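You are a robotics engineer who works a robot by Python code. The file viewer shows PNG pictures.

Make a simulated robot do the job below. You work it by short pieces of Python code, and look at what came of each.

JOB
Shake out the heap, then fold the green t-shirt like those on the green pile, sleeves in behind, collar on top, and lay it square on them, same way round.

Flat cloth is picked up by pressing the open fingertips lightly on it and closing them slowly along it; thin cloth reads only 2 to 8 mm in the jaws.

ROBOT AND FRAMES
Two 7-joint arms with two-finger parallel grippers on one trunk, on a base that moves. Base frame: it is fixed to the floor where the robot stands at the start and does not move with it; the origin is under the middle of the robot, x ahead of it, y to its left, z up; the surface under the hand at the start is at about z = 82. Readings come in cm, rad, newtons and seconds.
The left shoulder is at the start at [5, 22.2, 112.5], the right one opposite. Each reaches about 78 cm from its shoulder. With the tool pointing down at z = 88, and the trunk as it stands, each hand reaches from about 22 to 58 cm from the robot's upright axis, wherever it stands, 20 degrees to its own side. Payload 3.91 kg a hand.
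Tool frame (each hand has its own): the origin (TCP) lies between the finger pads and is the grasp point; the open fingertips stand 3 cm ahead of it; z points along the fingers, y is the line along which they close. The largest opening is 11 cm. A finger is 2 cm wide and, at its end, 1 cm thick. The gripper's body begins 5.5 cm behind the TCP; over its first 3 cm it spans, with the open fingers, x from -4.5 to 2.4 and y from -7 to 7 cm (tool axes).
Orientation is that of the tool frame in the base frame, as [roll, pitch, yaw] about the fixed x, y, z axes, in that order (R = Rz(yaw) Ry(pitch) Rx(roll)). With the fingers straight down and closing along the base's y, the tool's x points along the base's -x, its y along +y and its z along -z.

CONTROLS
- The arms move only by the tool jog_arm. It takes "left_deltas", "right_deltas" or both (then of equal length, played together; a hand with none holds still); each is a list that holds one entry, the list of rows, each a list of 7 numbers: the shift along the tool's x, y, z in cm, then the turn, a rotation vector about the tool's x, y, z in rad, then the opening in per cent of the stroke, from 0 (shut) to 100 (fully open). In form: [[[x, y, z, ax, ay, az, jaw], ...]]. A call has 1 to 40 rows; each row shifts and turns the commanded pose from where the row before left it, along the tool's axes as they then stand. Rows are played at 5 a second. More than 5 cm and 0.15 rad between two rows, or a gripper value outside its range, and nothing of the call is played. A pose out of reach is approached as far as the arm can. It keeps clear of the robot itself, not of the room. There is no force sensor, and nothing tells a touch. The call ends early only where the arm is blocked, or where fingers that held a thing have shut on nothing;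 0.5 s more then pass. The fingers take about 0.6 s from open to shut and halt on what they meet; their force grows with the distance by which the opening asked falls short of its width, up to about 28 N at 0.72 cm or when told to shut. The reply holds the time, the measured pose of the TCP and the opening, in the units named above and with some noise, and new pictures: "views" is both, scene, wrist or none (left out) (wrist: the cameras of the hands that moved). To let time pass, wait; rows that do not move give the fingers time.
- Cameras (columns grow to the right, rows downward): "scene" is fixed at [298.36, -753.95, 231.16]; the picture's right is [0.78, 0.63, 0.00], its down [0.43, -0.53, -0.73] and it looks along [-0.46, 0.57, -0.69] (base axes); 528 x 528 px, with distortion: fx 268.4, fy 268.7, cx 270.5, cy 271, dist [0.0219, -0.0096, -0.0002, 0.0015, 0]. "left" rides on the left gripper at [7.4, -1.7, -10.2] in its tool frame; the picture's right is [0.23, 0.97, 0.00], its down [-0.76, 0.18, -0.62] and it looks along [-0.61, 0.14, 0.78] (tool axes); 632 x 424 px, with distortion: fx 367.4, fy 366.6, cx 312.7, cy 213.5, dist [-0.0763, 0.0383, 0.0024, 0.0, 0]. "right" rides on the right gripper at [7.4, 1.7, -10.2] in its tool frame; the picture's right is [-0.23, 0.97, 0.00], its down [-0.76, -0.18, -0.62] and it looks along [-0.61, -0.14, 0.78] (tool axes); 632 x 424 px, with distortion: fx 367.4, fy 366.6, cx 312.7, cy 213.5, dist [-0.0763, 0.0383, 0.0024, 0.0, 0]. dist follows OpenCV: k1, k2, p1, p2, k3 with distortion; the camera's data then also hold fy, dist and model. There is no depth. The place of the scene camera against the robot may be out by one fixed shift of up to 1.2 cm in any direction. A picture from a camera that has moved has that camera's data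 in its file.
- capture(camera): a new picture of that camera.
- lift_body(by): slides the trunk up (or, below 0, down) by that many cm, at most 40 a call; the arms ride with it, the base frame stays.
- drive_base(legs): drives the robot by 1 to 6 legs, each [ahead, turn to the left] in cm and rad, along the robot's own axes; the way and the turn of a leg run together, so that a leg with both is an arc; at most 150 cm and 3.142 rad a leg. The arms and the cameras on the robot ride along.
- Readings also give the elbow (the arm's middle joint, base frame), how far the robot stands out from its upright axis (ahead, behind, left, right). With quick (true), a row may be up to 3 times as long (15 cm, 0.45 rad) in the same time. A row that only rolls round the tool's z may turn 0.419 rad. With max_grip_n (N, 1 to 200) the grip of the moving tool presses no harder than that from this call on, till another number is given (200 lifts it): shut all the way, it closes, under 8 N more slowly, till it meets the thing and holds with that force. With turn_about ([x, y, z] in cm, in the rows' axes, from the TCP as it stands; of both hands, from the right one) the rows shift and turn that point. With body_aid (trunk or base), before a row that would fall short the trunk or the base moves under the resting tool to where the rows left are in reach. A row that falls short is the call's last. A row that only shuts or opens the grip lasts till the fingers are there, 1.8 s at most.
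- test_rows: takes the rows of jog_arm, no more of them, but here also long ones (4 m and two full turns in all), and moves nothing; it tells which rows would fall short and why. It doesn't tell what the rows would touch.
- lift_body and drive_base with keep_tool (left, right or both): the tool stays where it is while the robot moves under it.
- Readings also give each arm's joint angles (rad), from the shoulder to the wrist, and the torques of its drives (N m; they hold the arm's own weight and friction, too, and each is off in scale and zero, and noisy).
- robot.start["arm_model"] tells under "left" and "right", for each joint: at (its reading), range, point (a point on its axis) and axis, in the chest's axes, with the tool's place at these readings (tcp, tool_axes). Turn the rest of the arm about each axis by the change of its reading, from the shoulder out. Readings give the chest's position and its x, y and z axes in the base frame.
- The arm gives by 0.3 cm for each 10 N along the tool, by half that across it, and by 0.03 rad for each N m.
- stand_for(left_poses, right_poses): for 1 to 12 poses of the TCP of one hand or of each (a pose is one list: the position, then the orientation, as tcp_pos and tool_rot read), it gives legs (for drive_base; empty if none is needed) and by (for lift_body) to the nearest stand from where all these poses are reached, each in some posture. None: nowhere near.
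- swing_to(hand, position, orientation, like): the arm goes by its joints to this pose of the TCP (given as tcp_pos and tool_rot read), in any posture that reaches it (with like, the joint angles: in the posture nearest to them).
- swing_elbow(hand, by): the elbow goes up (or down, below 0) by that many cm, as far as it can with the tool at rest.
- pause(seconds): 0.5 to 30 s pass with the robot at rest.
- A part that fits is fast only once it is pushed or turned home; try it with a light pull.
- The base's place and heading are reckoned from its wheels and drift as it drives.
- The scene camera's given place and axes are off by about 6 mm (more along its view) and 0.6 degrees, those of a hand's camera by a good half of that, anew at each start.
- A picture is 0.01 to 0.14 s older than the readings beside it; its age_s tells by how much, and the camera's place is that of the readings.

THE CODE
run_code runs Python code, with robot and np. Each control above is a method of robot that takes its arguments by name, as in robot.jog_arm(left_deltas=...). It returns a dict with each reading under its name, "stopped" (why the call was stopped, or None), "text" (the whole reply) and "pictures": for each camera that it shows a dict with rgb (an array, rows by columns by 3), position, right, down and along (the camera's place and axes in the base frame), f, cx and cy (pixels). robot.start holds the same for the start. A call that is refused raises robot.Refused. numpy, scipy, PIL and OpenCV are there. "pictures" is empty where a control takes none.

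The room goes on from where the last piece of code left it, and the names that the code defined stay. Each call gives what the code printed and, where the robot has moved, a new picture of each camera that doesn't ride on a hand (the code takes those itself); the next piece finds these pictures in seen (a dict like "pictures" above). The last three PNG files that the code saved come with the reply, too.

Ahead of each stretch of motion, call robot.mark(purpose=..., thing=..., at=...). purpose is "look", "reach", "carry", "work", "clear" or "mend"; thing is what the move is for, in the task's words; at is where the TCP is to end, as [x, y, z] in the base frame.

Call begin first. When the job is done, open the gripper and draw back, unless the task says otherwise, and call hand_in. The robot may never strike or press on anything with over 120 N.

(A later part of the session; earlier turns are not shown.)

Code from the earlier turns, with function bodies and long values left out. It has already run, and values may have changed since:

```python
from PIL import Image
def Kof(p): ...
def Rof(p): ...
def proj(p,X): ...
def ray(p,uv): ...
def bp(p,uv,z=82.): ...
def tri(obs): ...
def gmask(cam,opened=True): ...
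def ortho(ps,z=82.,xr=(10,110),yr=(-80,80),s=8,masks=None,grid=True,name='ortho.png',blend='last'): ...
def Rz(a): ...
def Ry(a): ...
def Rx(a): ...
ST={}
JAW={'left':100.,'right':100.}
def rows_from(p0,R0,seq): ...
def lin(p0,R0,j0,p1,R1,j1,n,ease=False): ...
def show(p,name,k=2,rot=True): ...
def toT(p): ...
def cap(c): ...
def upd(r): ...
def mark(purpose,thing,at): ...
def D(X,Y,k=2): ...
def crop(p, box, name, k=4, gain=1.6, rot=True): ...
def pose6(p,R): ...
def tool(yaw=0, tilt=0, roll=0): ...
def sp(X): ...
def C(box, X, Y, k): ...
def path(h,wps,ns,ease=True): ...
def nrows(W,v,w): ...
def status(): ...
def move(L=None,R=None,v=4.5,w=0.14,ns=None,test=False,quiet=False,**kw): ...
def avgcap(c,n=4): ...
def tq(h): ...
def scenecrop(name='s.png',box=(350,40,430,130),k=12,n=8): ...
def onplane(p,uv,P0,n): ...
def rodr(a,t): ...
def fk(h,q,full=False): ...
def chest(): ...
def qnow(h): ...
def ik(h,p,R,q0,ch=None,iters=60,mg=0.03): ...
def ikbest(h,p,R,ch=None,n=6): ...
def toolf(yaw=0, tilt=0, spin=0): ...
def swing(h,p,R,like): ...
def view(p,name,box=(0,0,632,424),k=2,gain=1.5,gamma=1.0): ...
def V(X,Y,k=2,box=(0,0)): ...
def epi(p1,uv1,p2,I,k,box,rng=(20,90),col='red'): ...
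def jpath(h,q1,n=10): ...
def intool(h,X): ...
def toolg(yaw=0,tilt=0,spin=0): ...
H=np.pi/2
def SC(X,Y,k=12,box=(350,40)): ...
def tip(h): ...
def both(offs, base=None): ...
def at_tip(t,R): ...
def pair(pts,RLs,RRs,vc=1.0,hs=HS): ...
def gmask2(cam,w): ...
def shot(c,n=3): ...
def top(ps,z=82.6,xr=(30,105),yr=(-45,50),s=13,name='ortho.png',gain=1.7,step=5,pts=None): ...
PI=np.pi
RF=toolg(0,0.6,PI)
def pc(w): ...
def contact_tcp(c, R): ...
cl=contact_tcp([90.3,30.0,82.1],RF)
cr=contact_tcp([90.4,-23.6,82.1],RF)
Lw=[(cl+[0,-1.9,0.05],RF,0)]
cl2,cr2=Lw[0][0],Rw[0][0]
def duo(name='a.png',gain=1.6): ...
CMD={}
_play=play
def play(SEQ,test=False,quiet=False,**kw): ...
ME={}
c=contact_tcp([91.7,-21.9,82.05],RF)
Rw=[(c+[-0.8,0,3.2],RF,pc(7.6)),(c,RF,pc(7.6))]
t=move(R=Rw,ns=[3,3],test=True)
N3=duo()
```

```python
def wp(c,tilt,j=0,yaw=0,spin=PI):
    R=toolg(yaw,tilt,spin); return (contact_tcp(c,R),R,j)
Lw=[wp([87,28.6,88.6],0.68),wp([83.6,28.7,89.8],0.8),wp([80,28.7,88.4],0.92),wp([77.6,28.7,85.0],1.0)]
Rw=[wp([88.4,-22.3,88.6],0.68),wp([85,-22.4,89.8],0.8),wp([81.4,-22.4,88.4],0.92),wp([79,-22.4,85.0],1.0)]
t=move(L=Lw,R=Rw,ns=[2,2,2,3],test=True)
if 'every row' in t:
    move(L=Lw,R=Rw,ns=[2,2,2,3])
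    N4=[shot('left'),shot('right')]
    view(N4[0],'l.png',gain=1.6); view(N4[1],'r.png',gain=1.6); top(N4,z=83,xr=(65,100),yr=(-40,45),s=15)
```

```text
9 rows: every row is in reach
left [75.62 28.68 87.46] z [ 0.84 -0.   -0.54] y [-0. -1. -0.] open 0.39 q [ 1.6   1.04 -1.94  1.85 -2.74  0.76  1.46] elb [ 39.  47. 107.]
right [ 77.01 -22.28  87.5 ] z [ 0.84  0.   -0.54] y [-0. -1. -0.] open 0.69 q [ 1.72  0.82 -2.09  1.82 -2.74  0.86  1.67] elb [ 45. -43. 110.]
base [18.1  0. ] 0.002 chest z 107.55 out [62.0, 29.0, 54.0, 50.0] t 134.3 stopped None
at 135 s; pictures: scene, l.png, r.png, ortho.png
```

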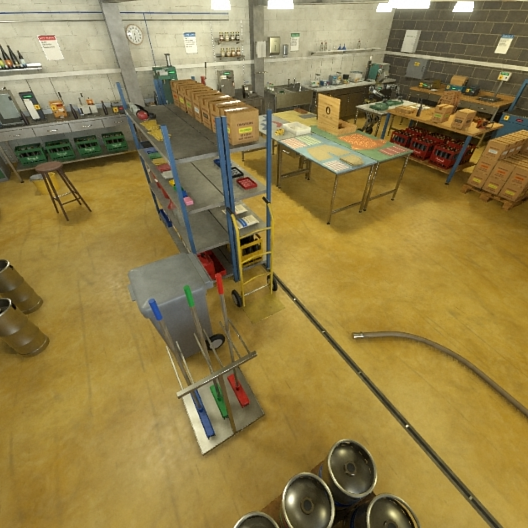

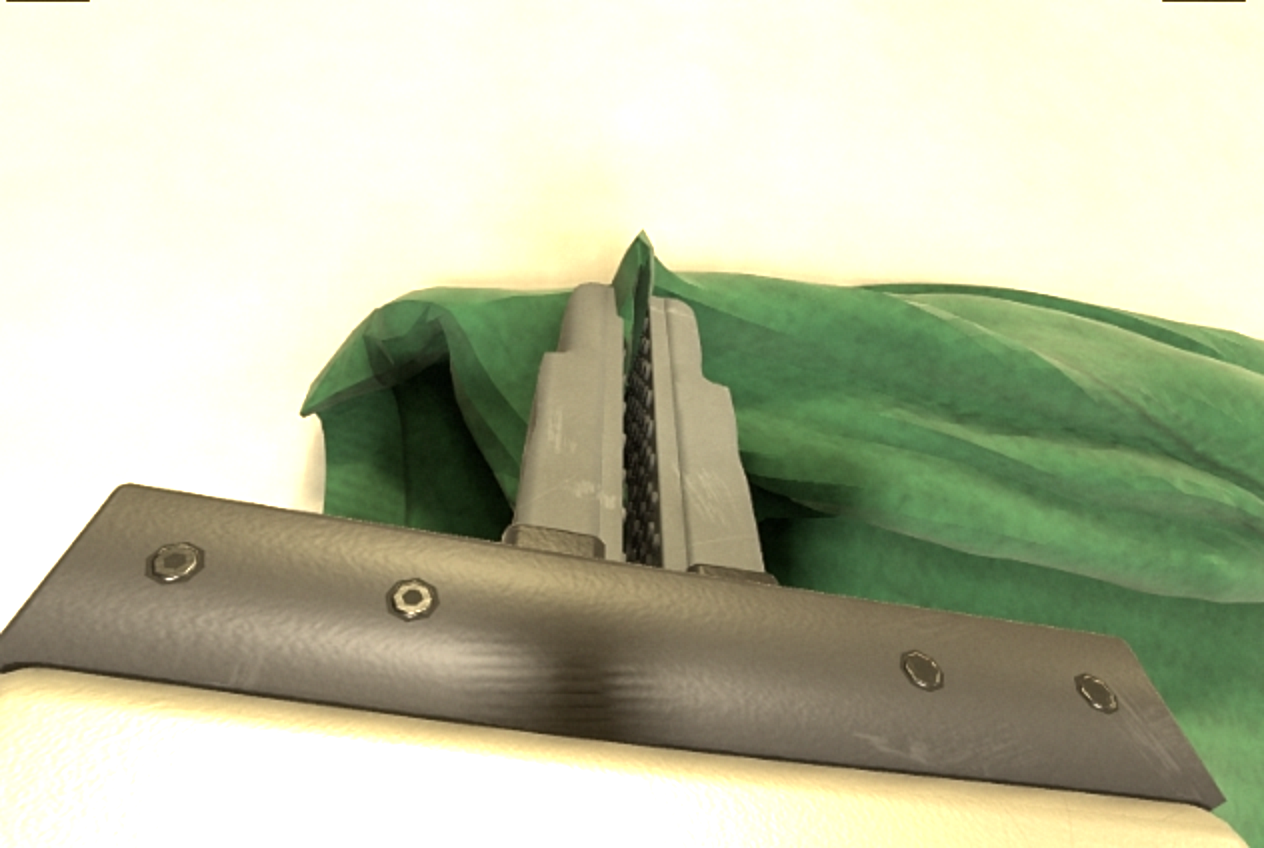

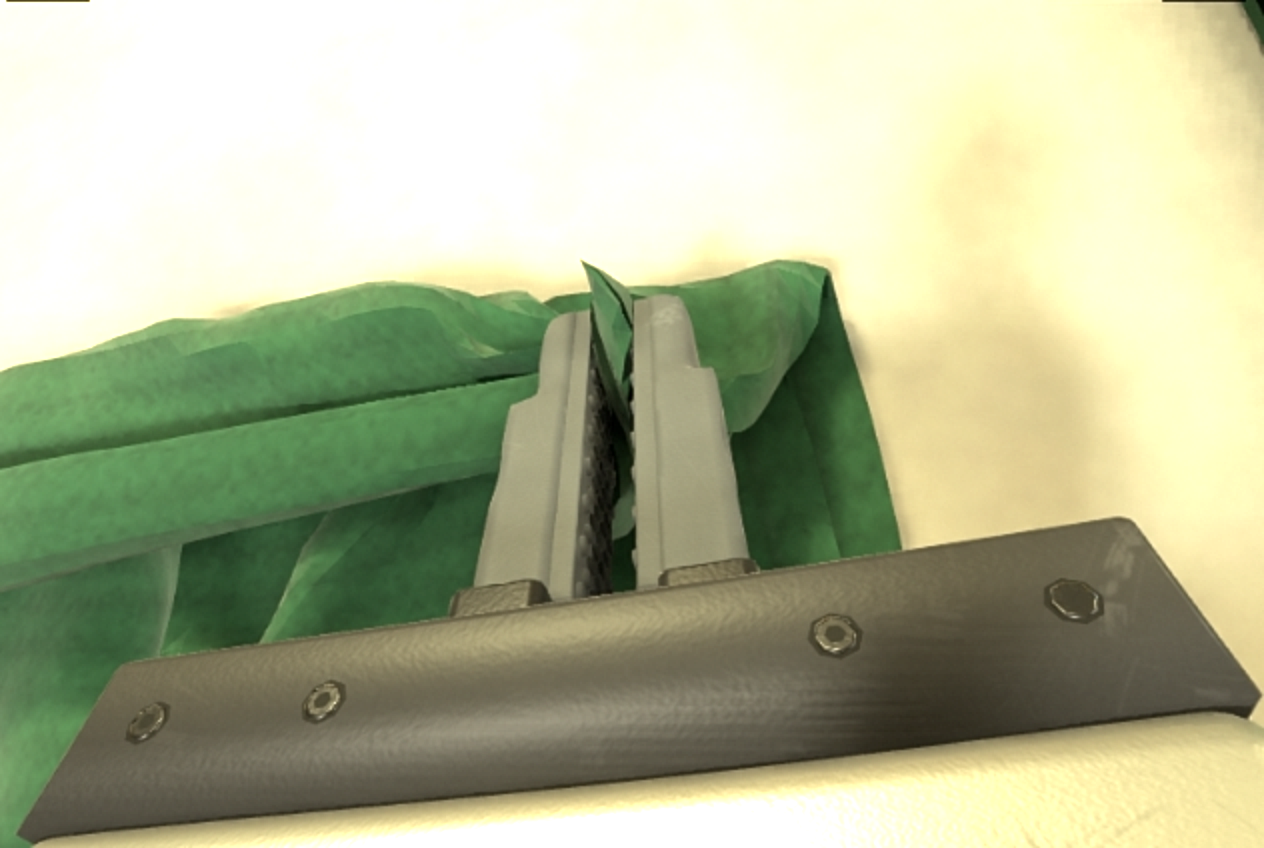

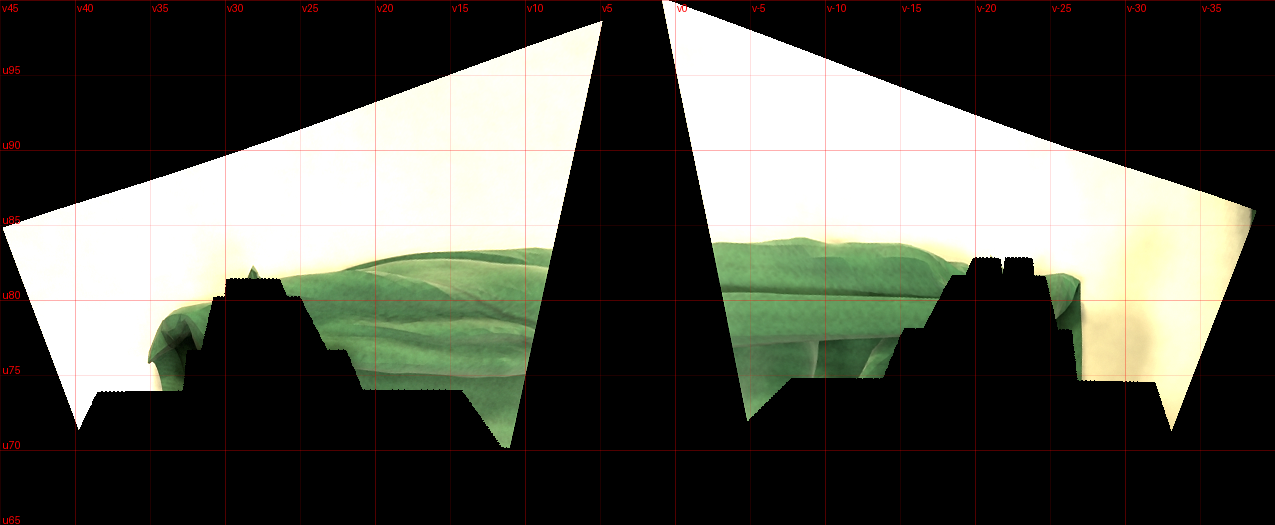

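```python
def seqs(pts,dv=0):
    L=[wp([u,28.9,z],t) for u,z,t in pts]; R=[wp([u+1.4,-22.6,z],t) for u,z,t in pts]; return L,R
for tl in (1.2,1.3,1.4):
    Lw,Rw=seqs([(81,88.5,1.0),(86,88.3,0.95),(88.6,86.0,0.9),(86,88.3,1.05),(82.8,88.9,tl-0.08),(79.4,87.3,tl)])
    print(tl,end=' '); move(L=Lw,R=Rw,ns=[2,2,2,2,2,2],test=True)
```

```text
1.2 12 rows: left hand would fall short: row 11 (row 11: joint 5 at its end (1 is at the shoulder); short by 0.6 cm and 0.017 rad; another posture of the arm reaches the last pose; with body_aid the robot looks for a place from which the rows are in reach)
right hand would fall short: row 11, 12 (row 11: joint 5 at its end (1 is at the shoulder); short by 0.8 cm and 0.017 rad; another posture of the arm reaches the last pose; with body_aid the robot looks for a place from which the rows are in reach)
1.3 12 rows: left hand would fall short: row 10, 11, 12 (row 10: joint 5 at its end (1 is at the shoulder); short by 0.8 cm and 0.035 rad; another posture of the arm reaches the last pose; with body_aid the robot looks for a place from which the rows are in reach)
right hand would fall short: row 10, 11, 12 (row 10: joint 5 at its end (1 is at the shoulder); short by 1.3 cm and 0.07 rad; another posture of the arm reaches the last pose; with body_aid the robot looks for a place from which the rows are in reach)
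1.4 12 rows: left hand would fall short: row 10, 11, 12 (row 10: joint 5 at its end (1 is at the shoulder); short by 1.8 cm and 0.122 rad; another posture of the arm reaches the last pose; with body_aid the robot looks for a place from which the rows are in reach)
right hand would fall short: row 9, 10, 11, 12 (row 9: joint 5 at its end (1 is at the shoulder); short by 0.4 cm and 0.017 rad; another posture of the arm reaches the last pose; with body_aid the robot looks for a place from which the rows are in reach)
at 135 s; pictures: scene
```

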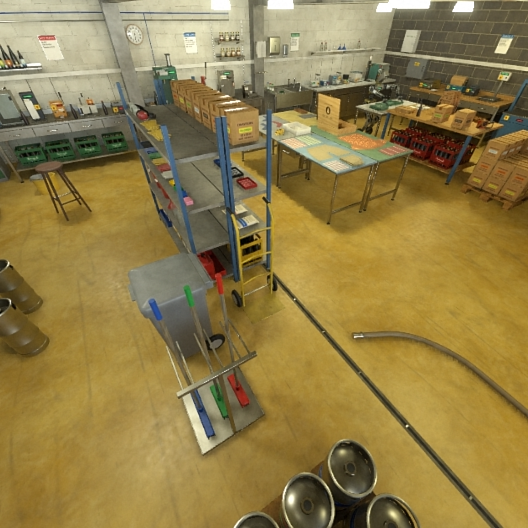

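```python
Lw,Rw=seqs([(81,88.3,1.0),(86,88.3,0.92),(88.6,85.8,0.85),(86.3,88.2,0.95),(83,88.9,1.05),(80.3,87.8,1.12)])
t=move(L=Lw,R=Rw,ns=[2,2,2,2,2,2],test=True)
if 'every row' in t:
    mark('mend','green t-shirt (far flap: reset the fold line)',Rw[-1][0])
    move(L=Lw,R=Rw,ns=[2,2,2,2,2,2])
    N4=[shot('left'),shot('right')]
    view(N4[0],'l.png',gain=1.6); view(N4[1],'r.png',gain=1.6); top(N4,z=83,xr=(65,100),yr=(-40,45),s=15)
```

```text
12 rows: every row is in reach
left [78.09 28.93 90.07] z [ 0.9  -0.   -0.44] y [-0.01 -1.   -0.  ] open 0.39 q [ 1.54  1.03 -1.83  1.79 -2.86  0.73  1.49] elb [ 40.  47. 106.]
right [ 79.46 -22.56  90.1 ] z [ 0.9   0.   -0.44] y [-0. -1. -0.] open 0.68 q [ 1.7   0.82 -2.05  1.77 -2.85  0.84  1.7 ] elb [ 45. -43. 109.]
base [18.1  0. ] 0.002 chest z 107.5 out [64.0, 29.0, 54.0, 50.0] t 138.0 stopped None
at 141 s; pictures: scene, l.png, r.png, ortho.png
```

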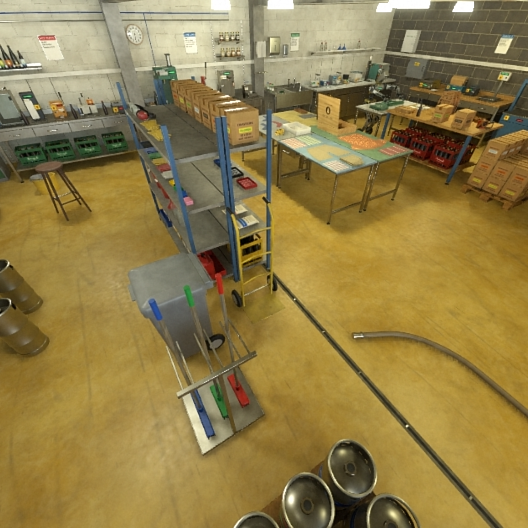

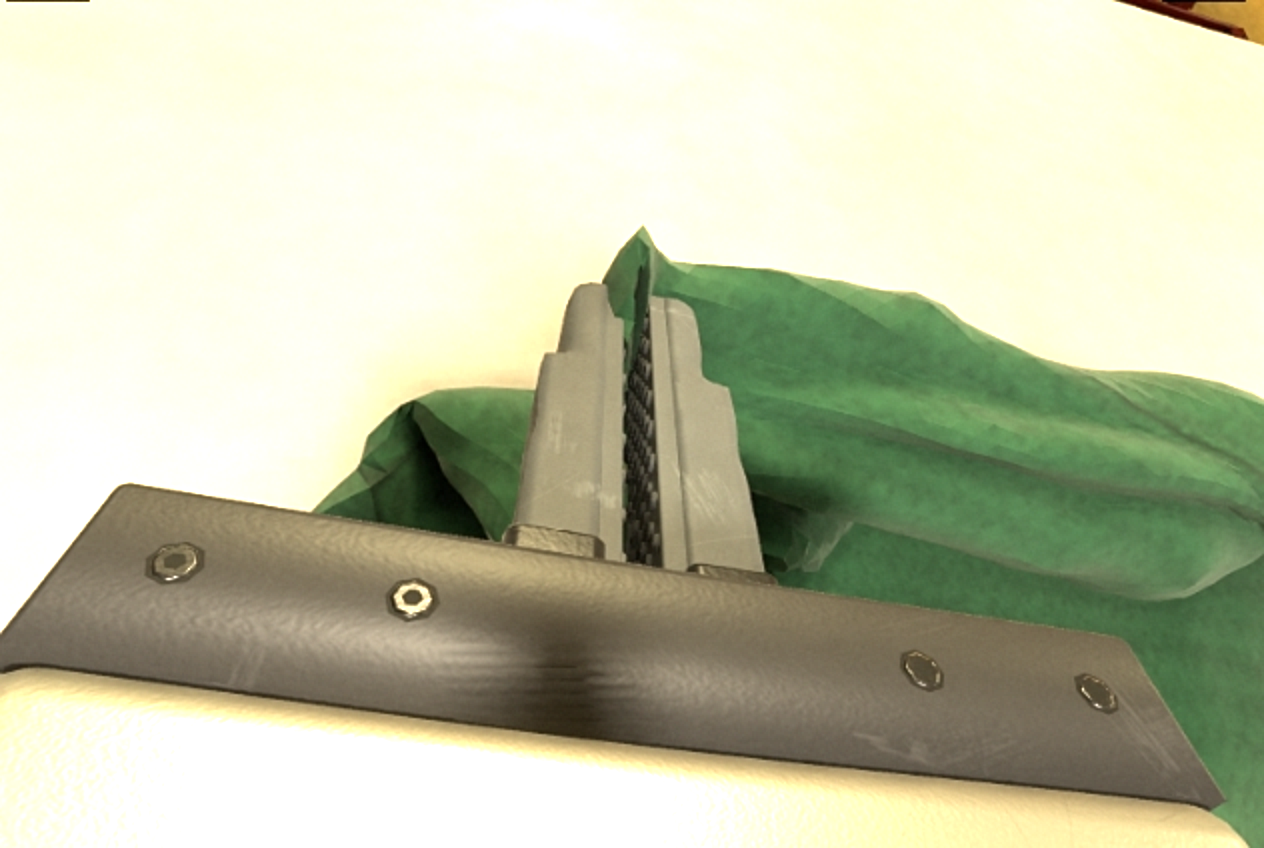

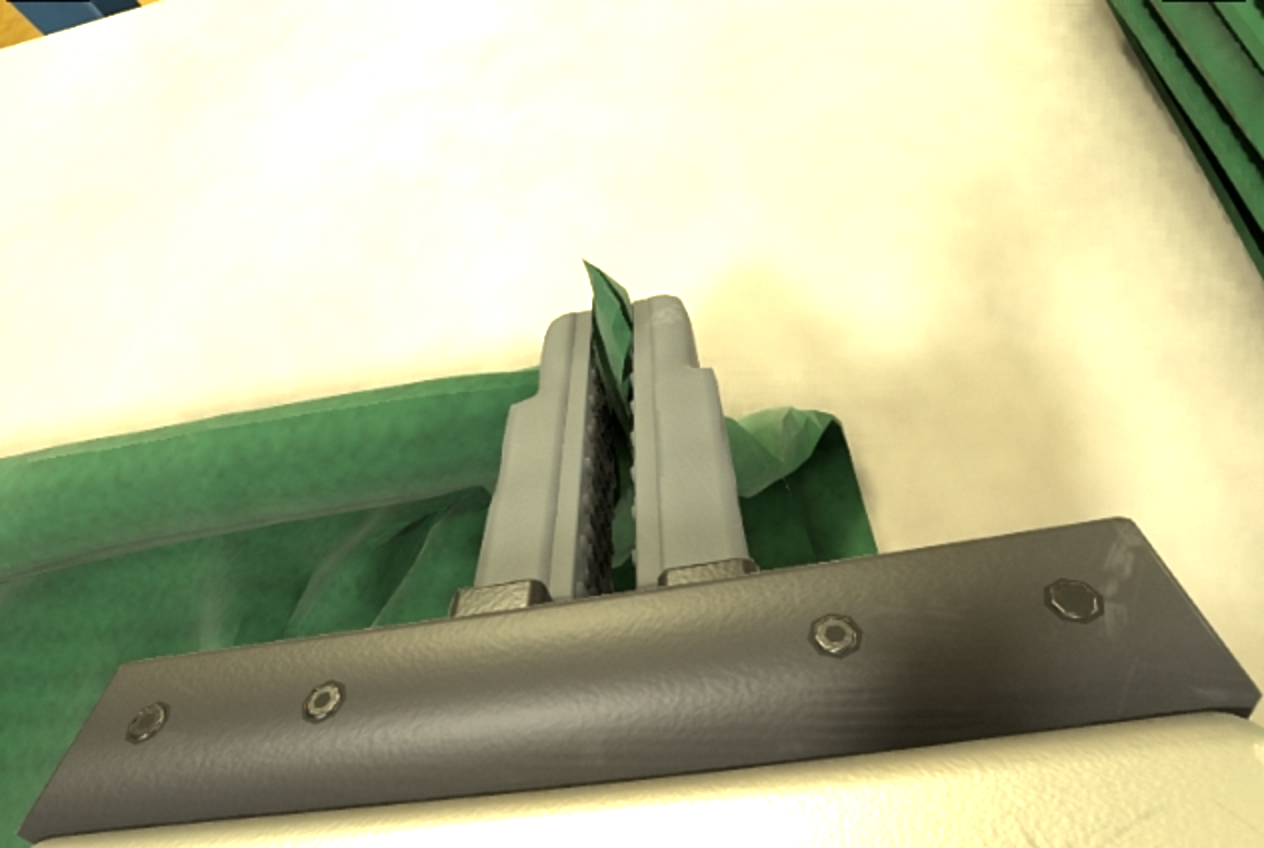

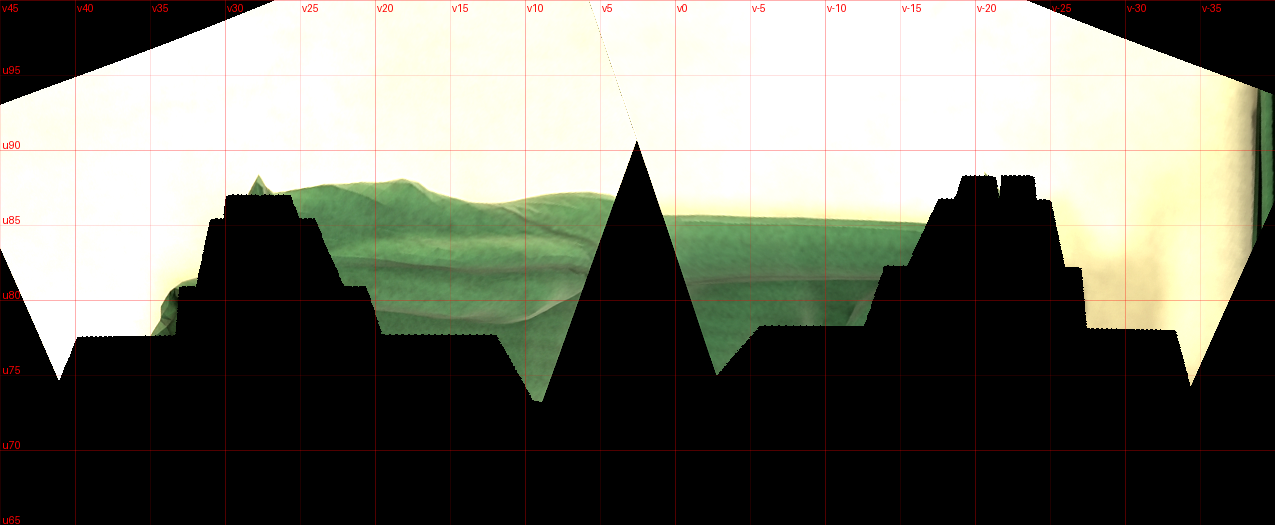

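```python
Lw,Rw=seqs([(78.9,86.9,1.08)])
mark('work','green t-shirt (fold the far side in)',Rw[-1][0])
move(L=Lw,R=Rw,ns=[2],quiet=True)
mark('clear','green t-shirt (far flap)',[66,-22,104])
pl,pr=ST['left'][0],ST['right'][0]
Lw=[(pl+[-0.5,0,0],None,30),(pl+[-4,0,1.0],toolg(0,1.02,PI),40),([70,27,96],toolg(0,0.85,PI),40),([68,22,108],toolg(0,0.75,PI),40)]
Rw=[(pr+[-0.5,0,0],None,30),(pr+[-4,0,1.0],toolg(0,1.02,PI),40),([71,-21,96],toolg(0,0.85,PI),40),([68,-16,108],toolg(0,0.75,PI),40)]
t=move(L=Lw,R=Rw,ns=[1,2,2,3],test=True)
if 'every row' in t:
    move(L=Lw,R=Rw,ns=[1,2,2,3])
    N5=[shot('left'),shot('right')]
    view(N5[0],'l.png',gain=1.5); view(N5[1],'r.png',gain=1.5); top(N5,z=83,xr=(55,100),yr=(-40,45),s=15)
```

```text
8 rows: every row is in reach
left [ 67.98  21.93 108.06] z [ 0.68  0.   -0.73] y [-0.   -1.   -0.01] open 4.41 q [ 2.08  0.96 -1.67  2.   -1.83  1.36  1.06] elb [ 39.  45. 116.]
right [ 67.97 -15.86 108.01] z [ 0.68 -0.   -0.73] y [-0. -1. -0.] open 4.41 q [ 2.25  0.76 -1.87  1.98 -1.77  1.27  1.26] elb [ 41. -41. 121.]
base [18.1  0. ] 0.002 chest z 107.54 out [53.0, 29.0, 52.0, 48.0] t 144.3 stopped None
at 144 s; pictures: scene, l.png, r.png, ortho.png
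```

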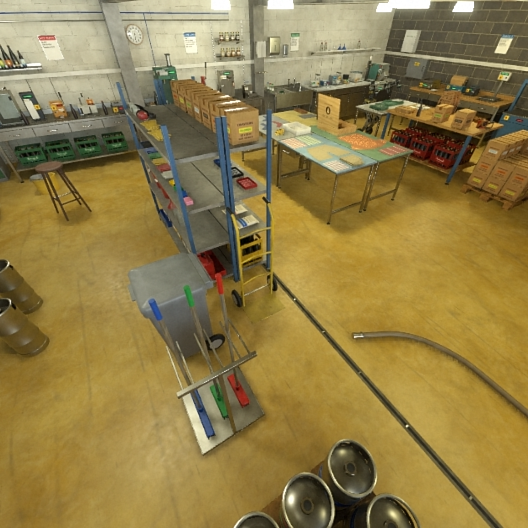

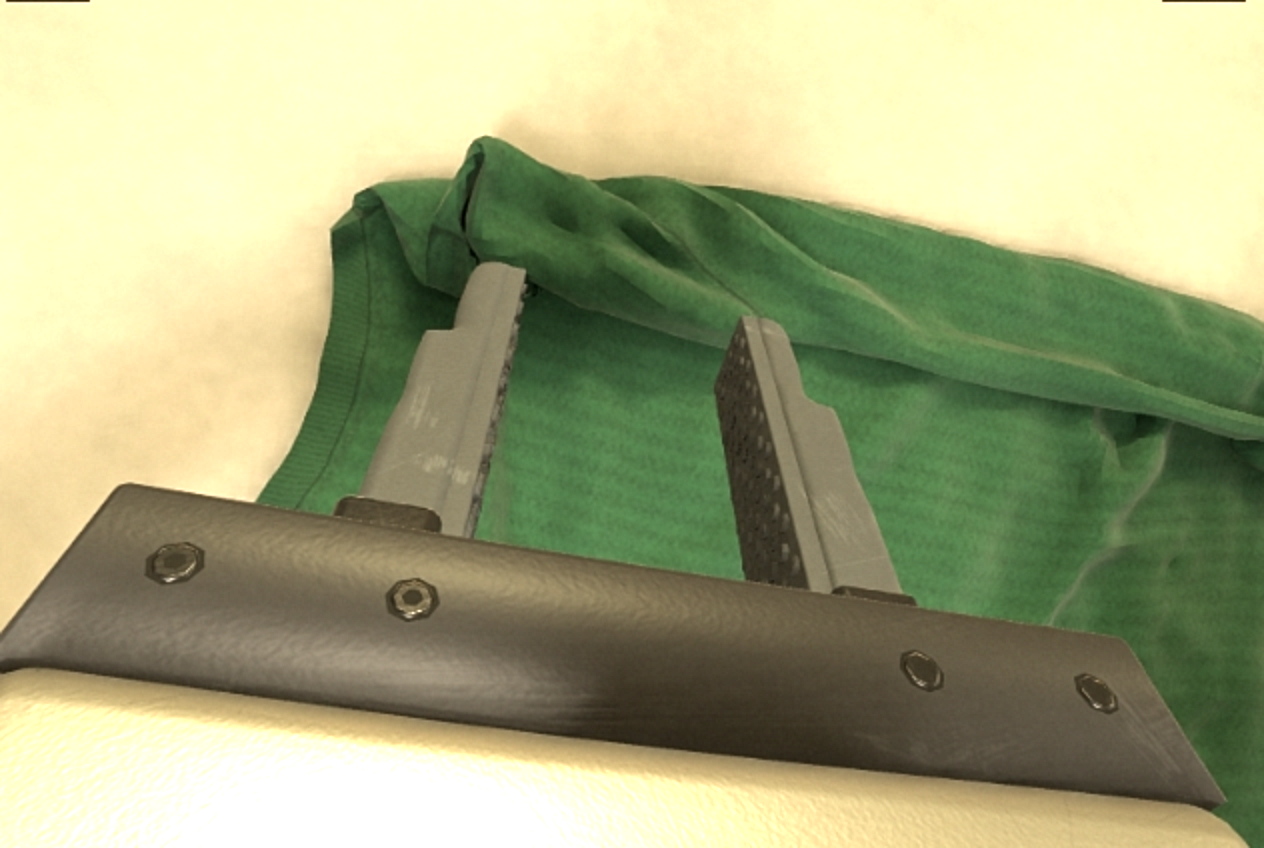

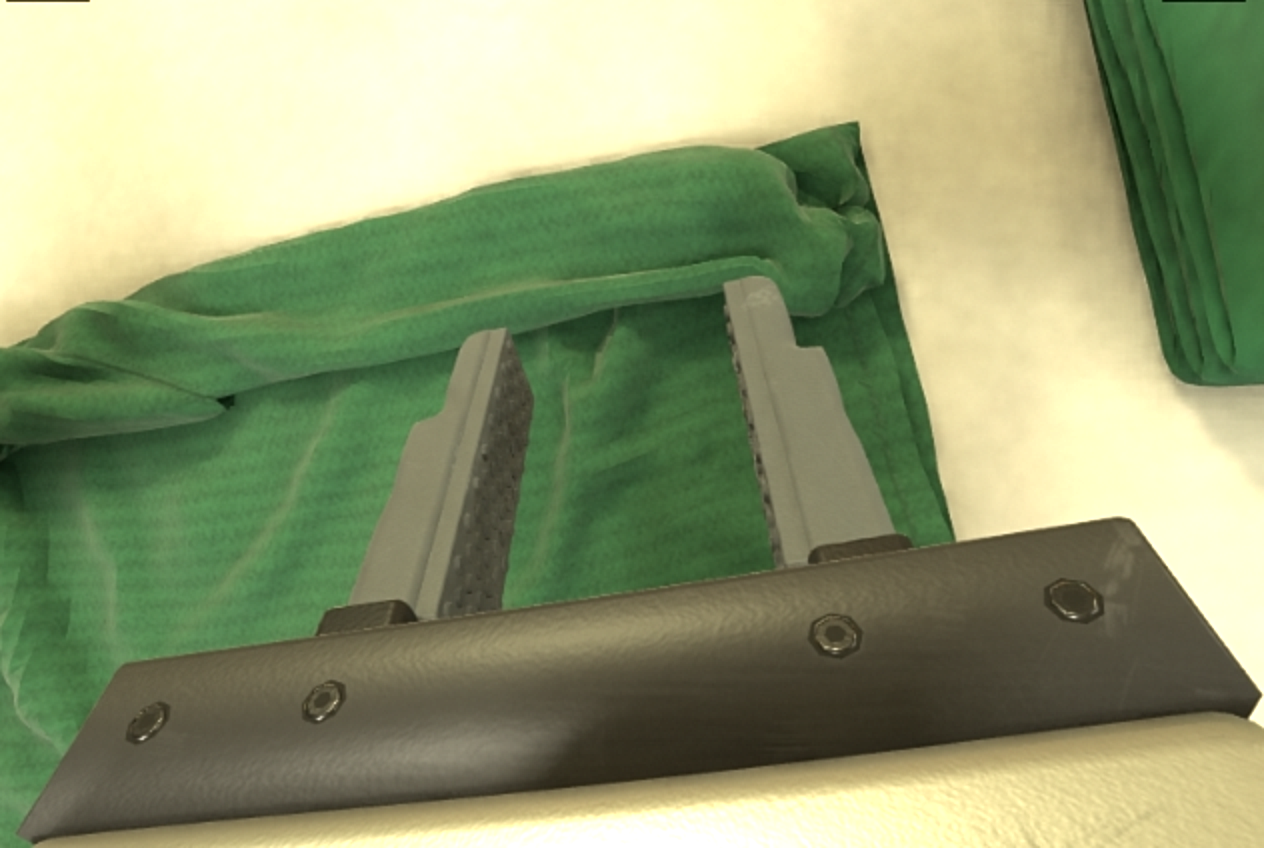

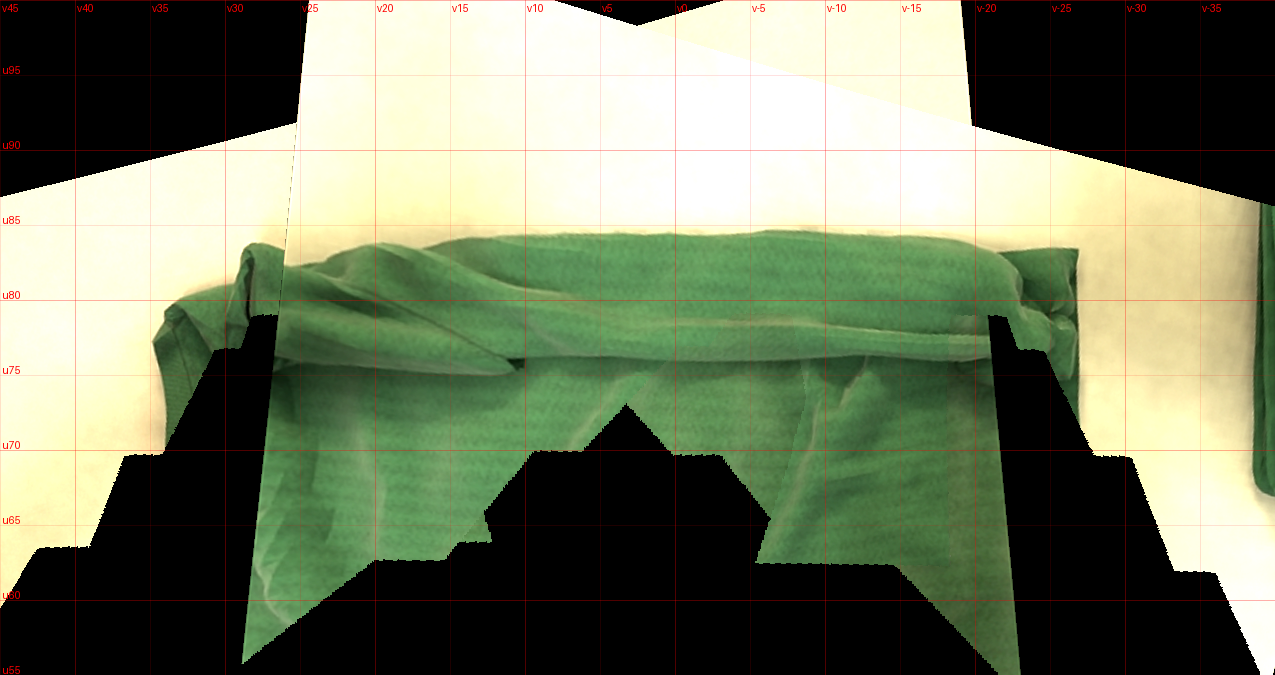

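```python
view(N5[0],'a.png',(150,50,430,210),4,2.0)
view(N5[1],'b.png',(0,110,200,250),5,2.0)
for nm,a,b in [('armpit notch',(800,352),(228,401)),('ridge',(660,180),(88,304))]:
    print(nm,tri([(N5[0],V(*a)),(N5[1],V(*b))]))
for z in (83,84,85,86,87): print(z,bp(N5[0],V(487,137),z).round(1),bp(N5[0],V(470,240),z).round(1),bp(N5[0],V(372,187),z).round(1))
```

```text
armpit notch (array([75.55169424,  9.8934538 , 83.74644856]), [array([ 0.1, -0.6]), array([0.2, 0.6])])
ridge (array([83.32580908, 18.79898848, 83.56591186]), [array([ 0.2, -0.9]), array([0.4, 0.8])])
83 [83.8 28.1 83. ] [78.1 27.9 83. ] [79.8 33.3 83. ]
84 [83.3 28.  84. ] [77.8 27.8 84. ] [79.5 33.  84. ]
85 [82.8 27.9 85. ] [77.5 27.7 85. ] [79.1 32.8 85. ]
86 [82.4 27.8 86. ] [77.2 27.6 86. ] [78.8 32.5 86. ]
87 [81.9 27.6 87. ] [76.8 27.5 87. ] [78.4 32.3 87. ]
at 144 s; pictures: a.png, b.png
```

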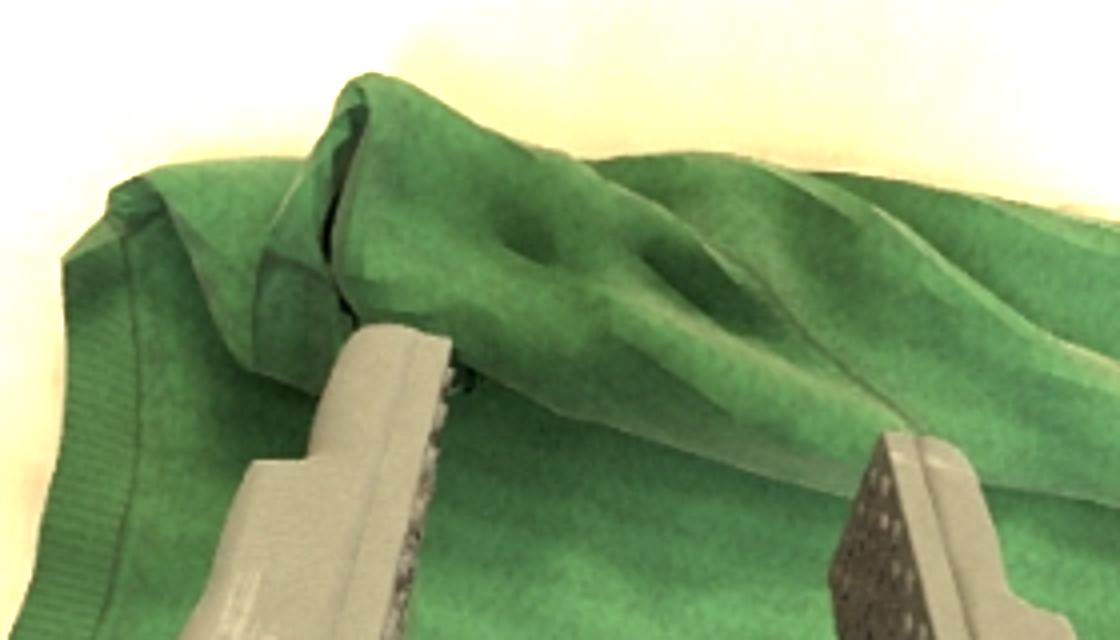

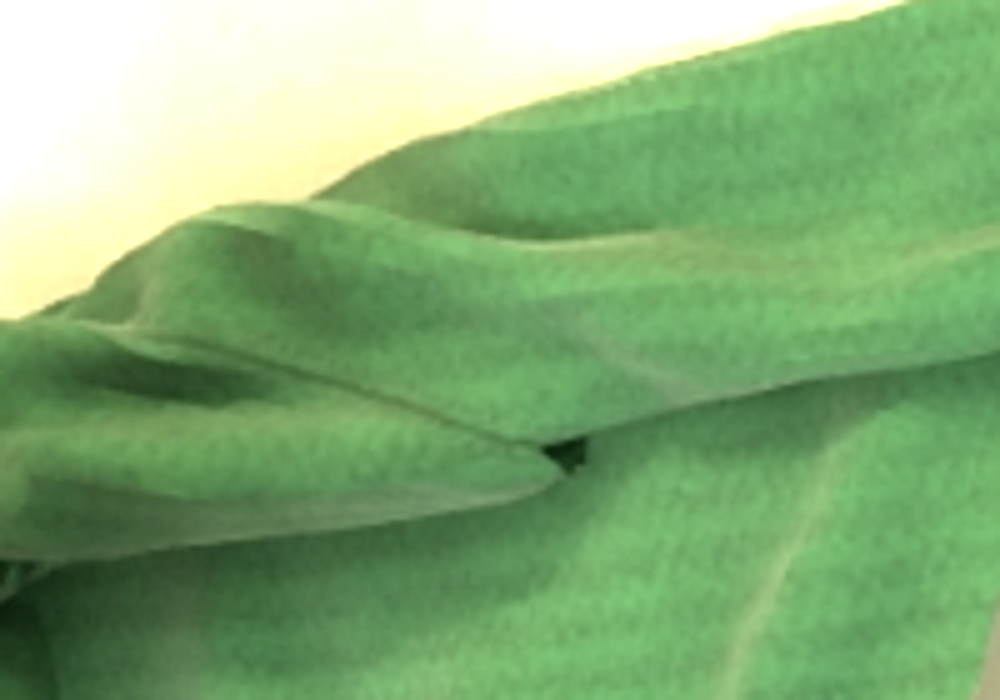

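```python
c0,Cx0=chest()
for dz in (0,8):
  for h,p,R in [('left',[43,23,85.3],toolg(0,0,H)),('left',[69,23,87],toolg(0,-0.25,H)),('right',[50,-26,85.3],toolg(0,0,H)),('right',[65,-26,87],toolg(0,-0.25,H))]:
    q,e,a,el=ik(h,p,R,qnow(h),(c0+[0,0,dz],Cx0)); print(dz,h,p,q.round(2),round(e,2),round(a,3),el.round(0))
for u,z in ((84,85.3),(86,85.3),(88,85.3),(90,85.3),(92,85.3)):
    r=robot.stand_for(left_poses=[pose6([u,22,z],toolg(0,0,H))],right_poses=[pose6([u,-22,z],toolg(0,0,H))]); print(u,r['text'].replace('\n',' | '))
```

```text
0 left [43, 23, 85.3] [ 1.42  1.28 -1.58  2.48 -1.72  1.52  2.86] 2.77 0.092 [ 33.  50. 106.]
0 left [69, 23, 87] [ 1.67  0.58 -1.83  1.19 -1.28  1.62  2.14] 0.0 0.0 [ 49.  37. 110.]
0 right [50, -26, 85.3] [ 1.54  1.26 -1.67  2.31 -1.66  1.48 -0.51] 0.0 0.0 [ 34. -50. 107.]
0 right [65, -26, 87] [ 1.68  0.78 -1.81  1.44 -1.32  1.62 -0.93] 0.0 0.0 [ 46. -42. 110.]
8 left [43, 23, 85.3] [ 0.92  1.23 -1.42  2.47 -2.07  1.46  2.83] 0.0 0.0 [ 33.  50. 109.]
8 left [69, 23, 87] [ 1.47  0.56 -1.76  1.12 -1.41  1.53  2.12] 0.0 0.0 [ 49.  36. 113.]
8 right [50, -26, 85.3] [ 1.27  1.22 -1.67  2.23 -1.9   1.33 -0.5 ] 0.0 0.0 [ 35. -49. 112.]
8 right [65, -26, 87] [ 1.48  0.75 -1.76  1.38 -1.44  1.51 -0.95] 0.0 0.0 [ 46. -41. 113.]
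84 legs: [[7.5, 0.0]] | by: 0.0
86 legs: [[7.5, 0.0]] | by: 0.0
88 legs: None | by: None
90 legs: None | by: None
92 legs: None | by: None
at 144 s; pictures: scene
```

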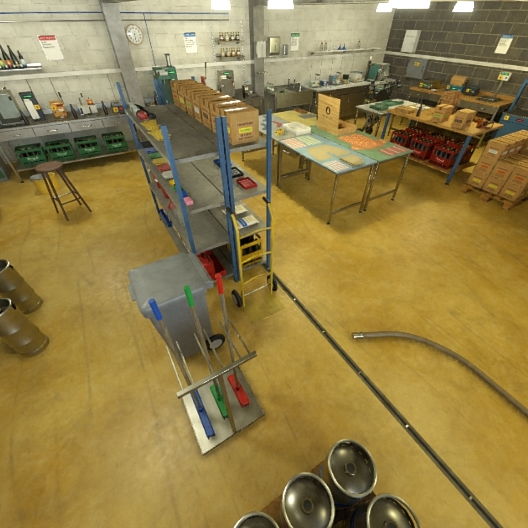

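```python
mark('reach','green t-shirt (near side: sleeve and hem corner)',[50,-26,85.3])
upd(robot.lift_body(by=10)); CMD.clear()
Lw=[([48,11,104],toolg(0,0,3*H),45)]; Rw=[([52,-17,102],toolg(0,0,H),40)]
t=move(L=Lw,R=Rw,test=True,w=0.148,ns=[13]) 
n=nrows({'left':Lw,'right':Rw},4.5,0.148); print(n)
if 'every row' in t:
    move(L=Lw,R=Rw,ns=n)
    N6=[shot('left'),shot('right')]
    view(N6[0],'l.png',gain=1.5); view(N6[1],'r.png',gain=1.5); top(N6,z=82.7,xr=(30,80),yr=(-42,42),s=15)
```

```text
13 rows: every row is in reach
[15]
left [ 47.95  10.98 104.16] z [ 0. -0. -1.] y [-1. -0. -0.] open 5.0 q [ 1.92  0.69 -1.7   2.29 -1.3   1.47 -0.01] elb [ 46.  40. 126.]
right [ 51.89 -17.07 102.09] z [-0.01 -0.   -1.  ] y [ 1.    0.   -0.01] open 4.41 q [ 2.04  0.87 -1.95  2.22 -1.34  1.39 -0.29] elb [ 42. -44. 126.]
base [18.1  0. ] 0.002 chest z 117.48 out [39.0, 29.0, 46.0, 50.0] t 149.7 stopped None
at 150 s; pictures: scene, l.png, r.png, ortho.png
```

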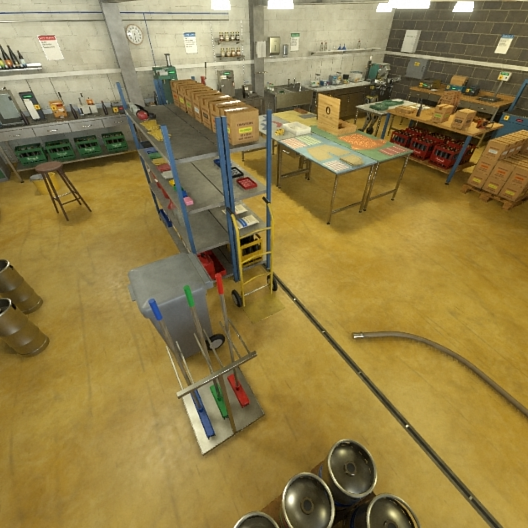

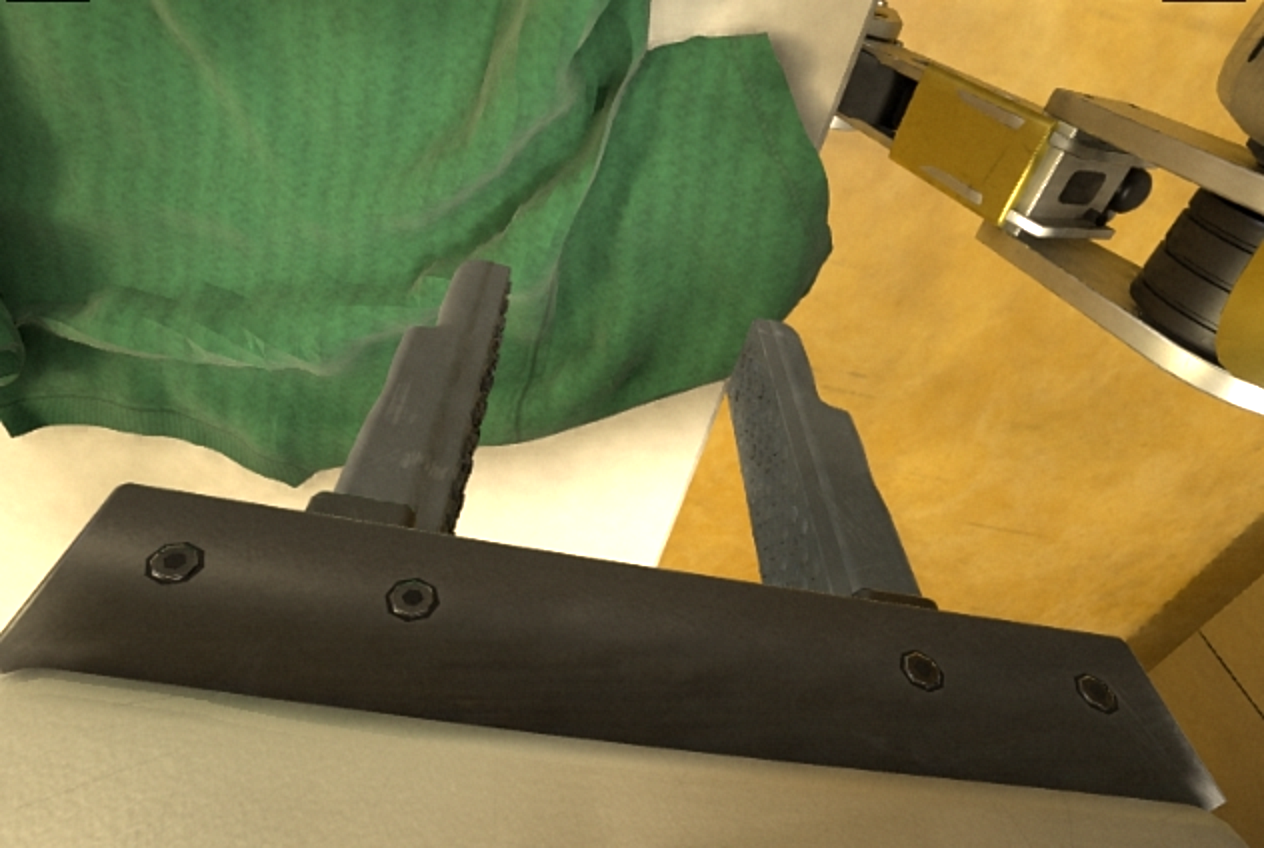

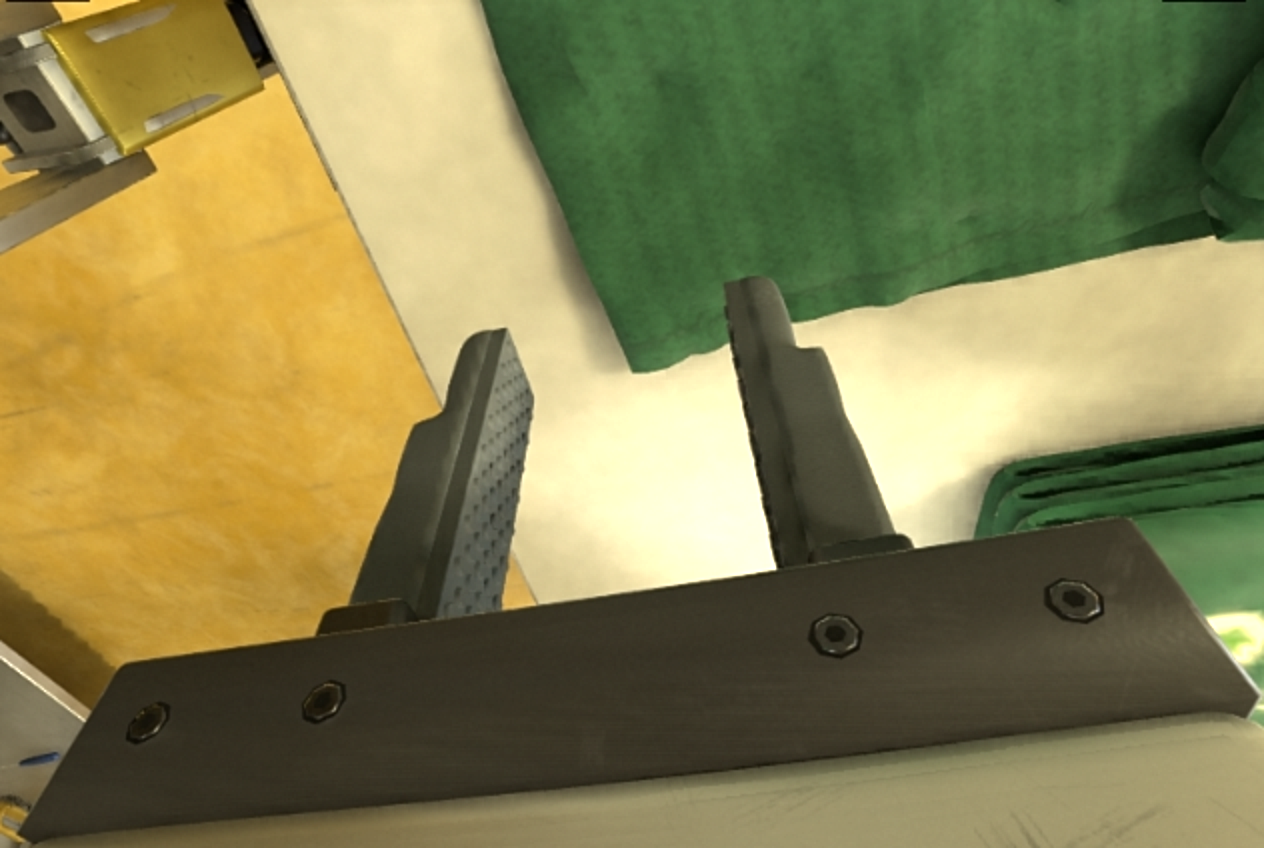

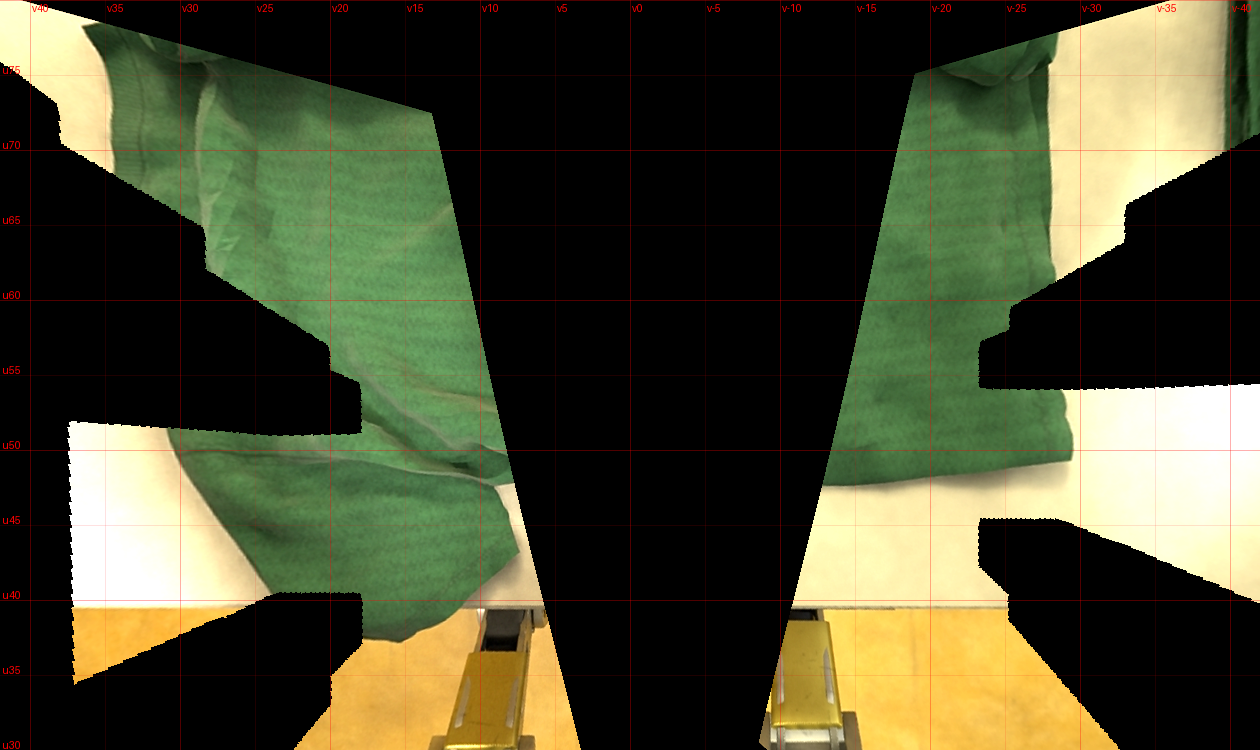

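```python
print('collar tips',bp(N6[0],V(297,486),82.7).round(1),bp(N6[0],V(14,436),83.5).round(1))
RLn=toolg(0,0,3*H); RRn=toolg(0,0,H)
gl=np.array([38.9,18,85.3]); gr=np.array([49.7,-26.6,85.15])
Lw=[(gl+[1,-1,5],RLn,pc(6.4)),(gl,RLn,pc(6.4))]; Rw=[(gr+[0.3,1,5],RRn,pc(4.2)),(gr,RRn,pc(4.2))]
t=move(L=Lw,R=Rw,ns=[4,3],test=True)
if 'every row' in t:
    mark('reach','green t-shirt (near side: sleeve and hem corner)',gr)
    move(L=Lw,R=Rw,ns=[4,3]); print(tq('left'),tq('right'))
    duo('a.png')
```

```text
collar tips [62.1 36.7 82.7] [77.4 35.6 83.5]
7 rows: left hand would fall short: row 3, 4 (row 3: joint 4 at its end (1 is at the shoulder); short by 3.0 cm and 0.0 rad; the last pose is in reach with the trunk moved by 5.0 cm; with body_aid the robot looks for a place from which the rows are in reach)
at 150 s; pictures: scene
```

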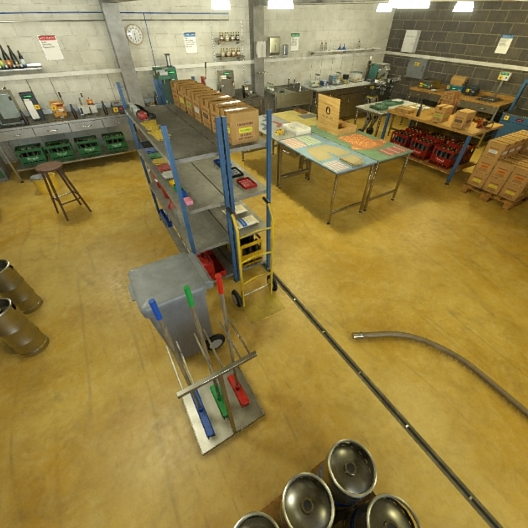

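```python
upd(robot.lift_body(by=6,keep_tool='both')); CMD.clear()
Lw=[(gl+[3,-1.5,5],RLn,pc(6.4)),(gl,RLn,pc(6.4))]
t=move(L=Lw,R=Rw,ns=[4,3],test=True)
if 'every row' in t:
    mark('reach','green t-shirt (near side: sleeve and hem corner)',gr)
    move(L=Lw,R=Rw,ns=[4,3]); print(tq('left'),tq('right'))
    duo('a.png')
```

```text
7 rows: every row is in reach
left [38.88 18.13 85.32] z [ 0. -0. -1.] y [-1. -0. -0.] open 6.42 q [ 1.28  0.88 -2.21  2.39 -2.39  1.18  0.17] elb [ 42.  44. 117.]
right [ 49.84 -26.51  85.27] z [ 0.01 -0.   -1.  ] y [1.   0.01 0.01] open 4.41 q [ 1.46  1.07 -2.18  2.08 -2.03  1.   -0.4 ] elb [ 39. -47. 121.]
base [18.1  0. ] 0.002 chest z 123.58 out [37.0, 29.0, 51.0, 55.0] t 152.9 stopped None
[ 7.31  1.24  3.57  4.9   0.07 -0.05 -0.03] [ 6.93  0.74  3.67  1.76  0.14 -0.14  0.17]
at 153 s; pictures: scene, a.png
```

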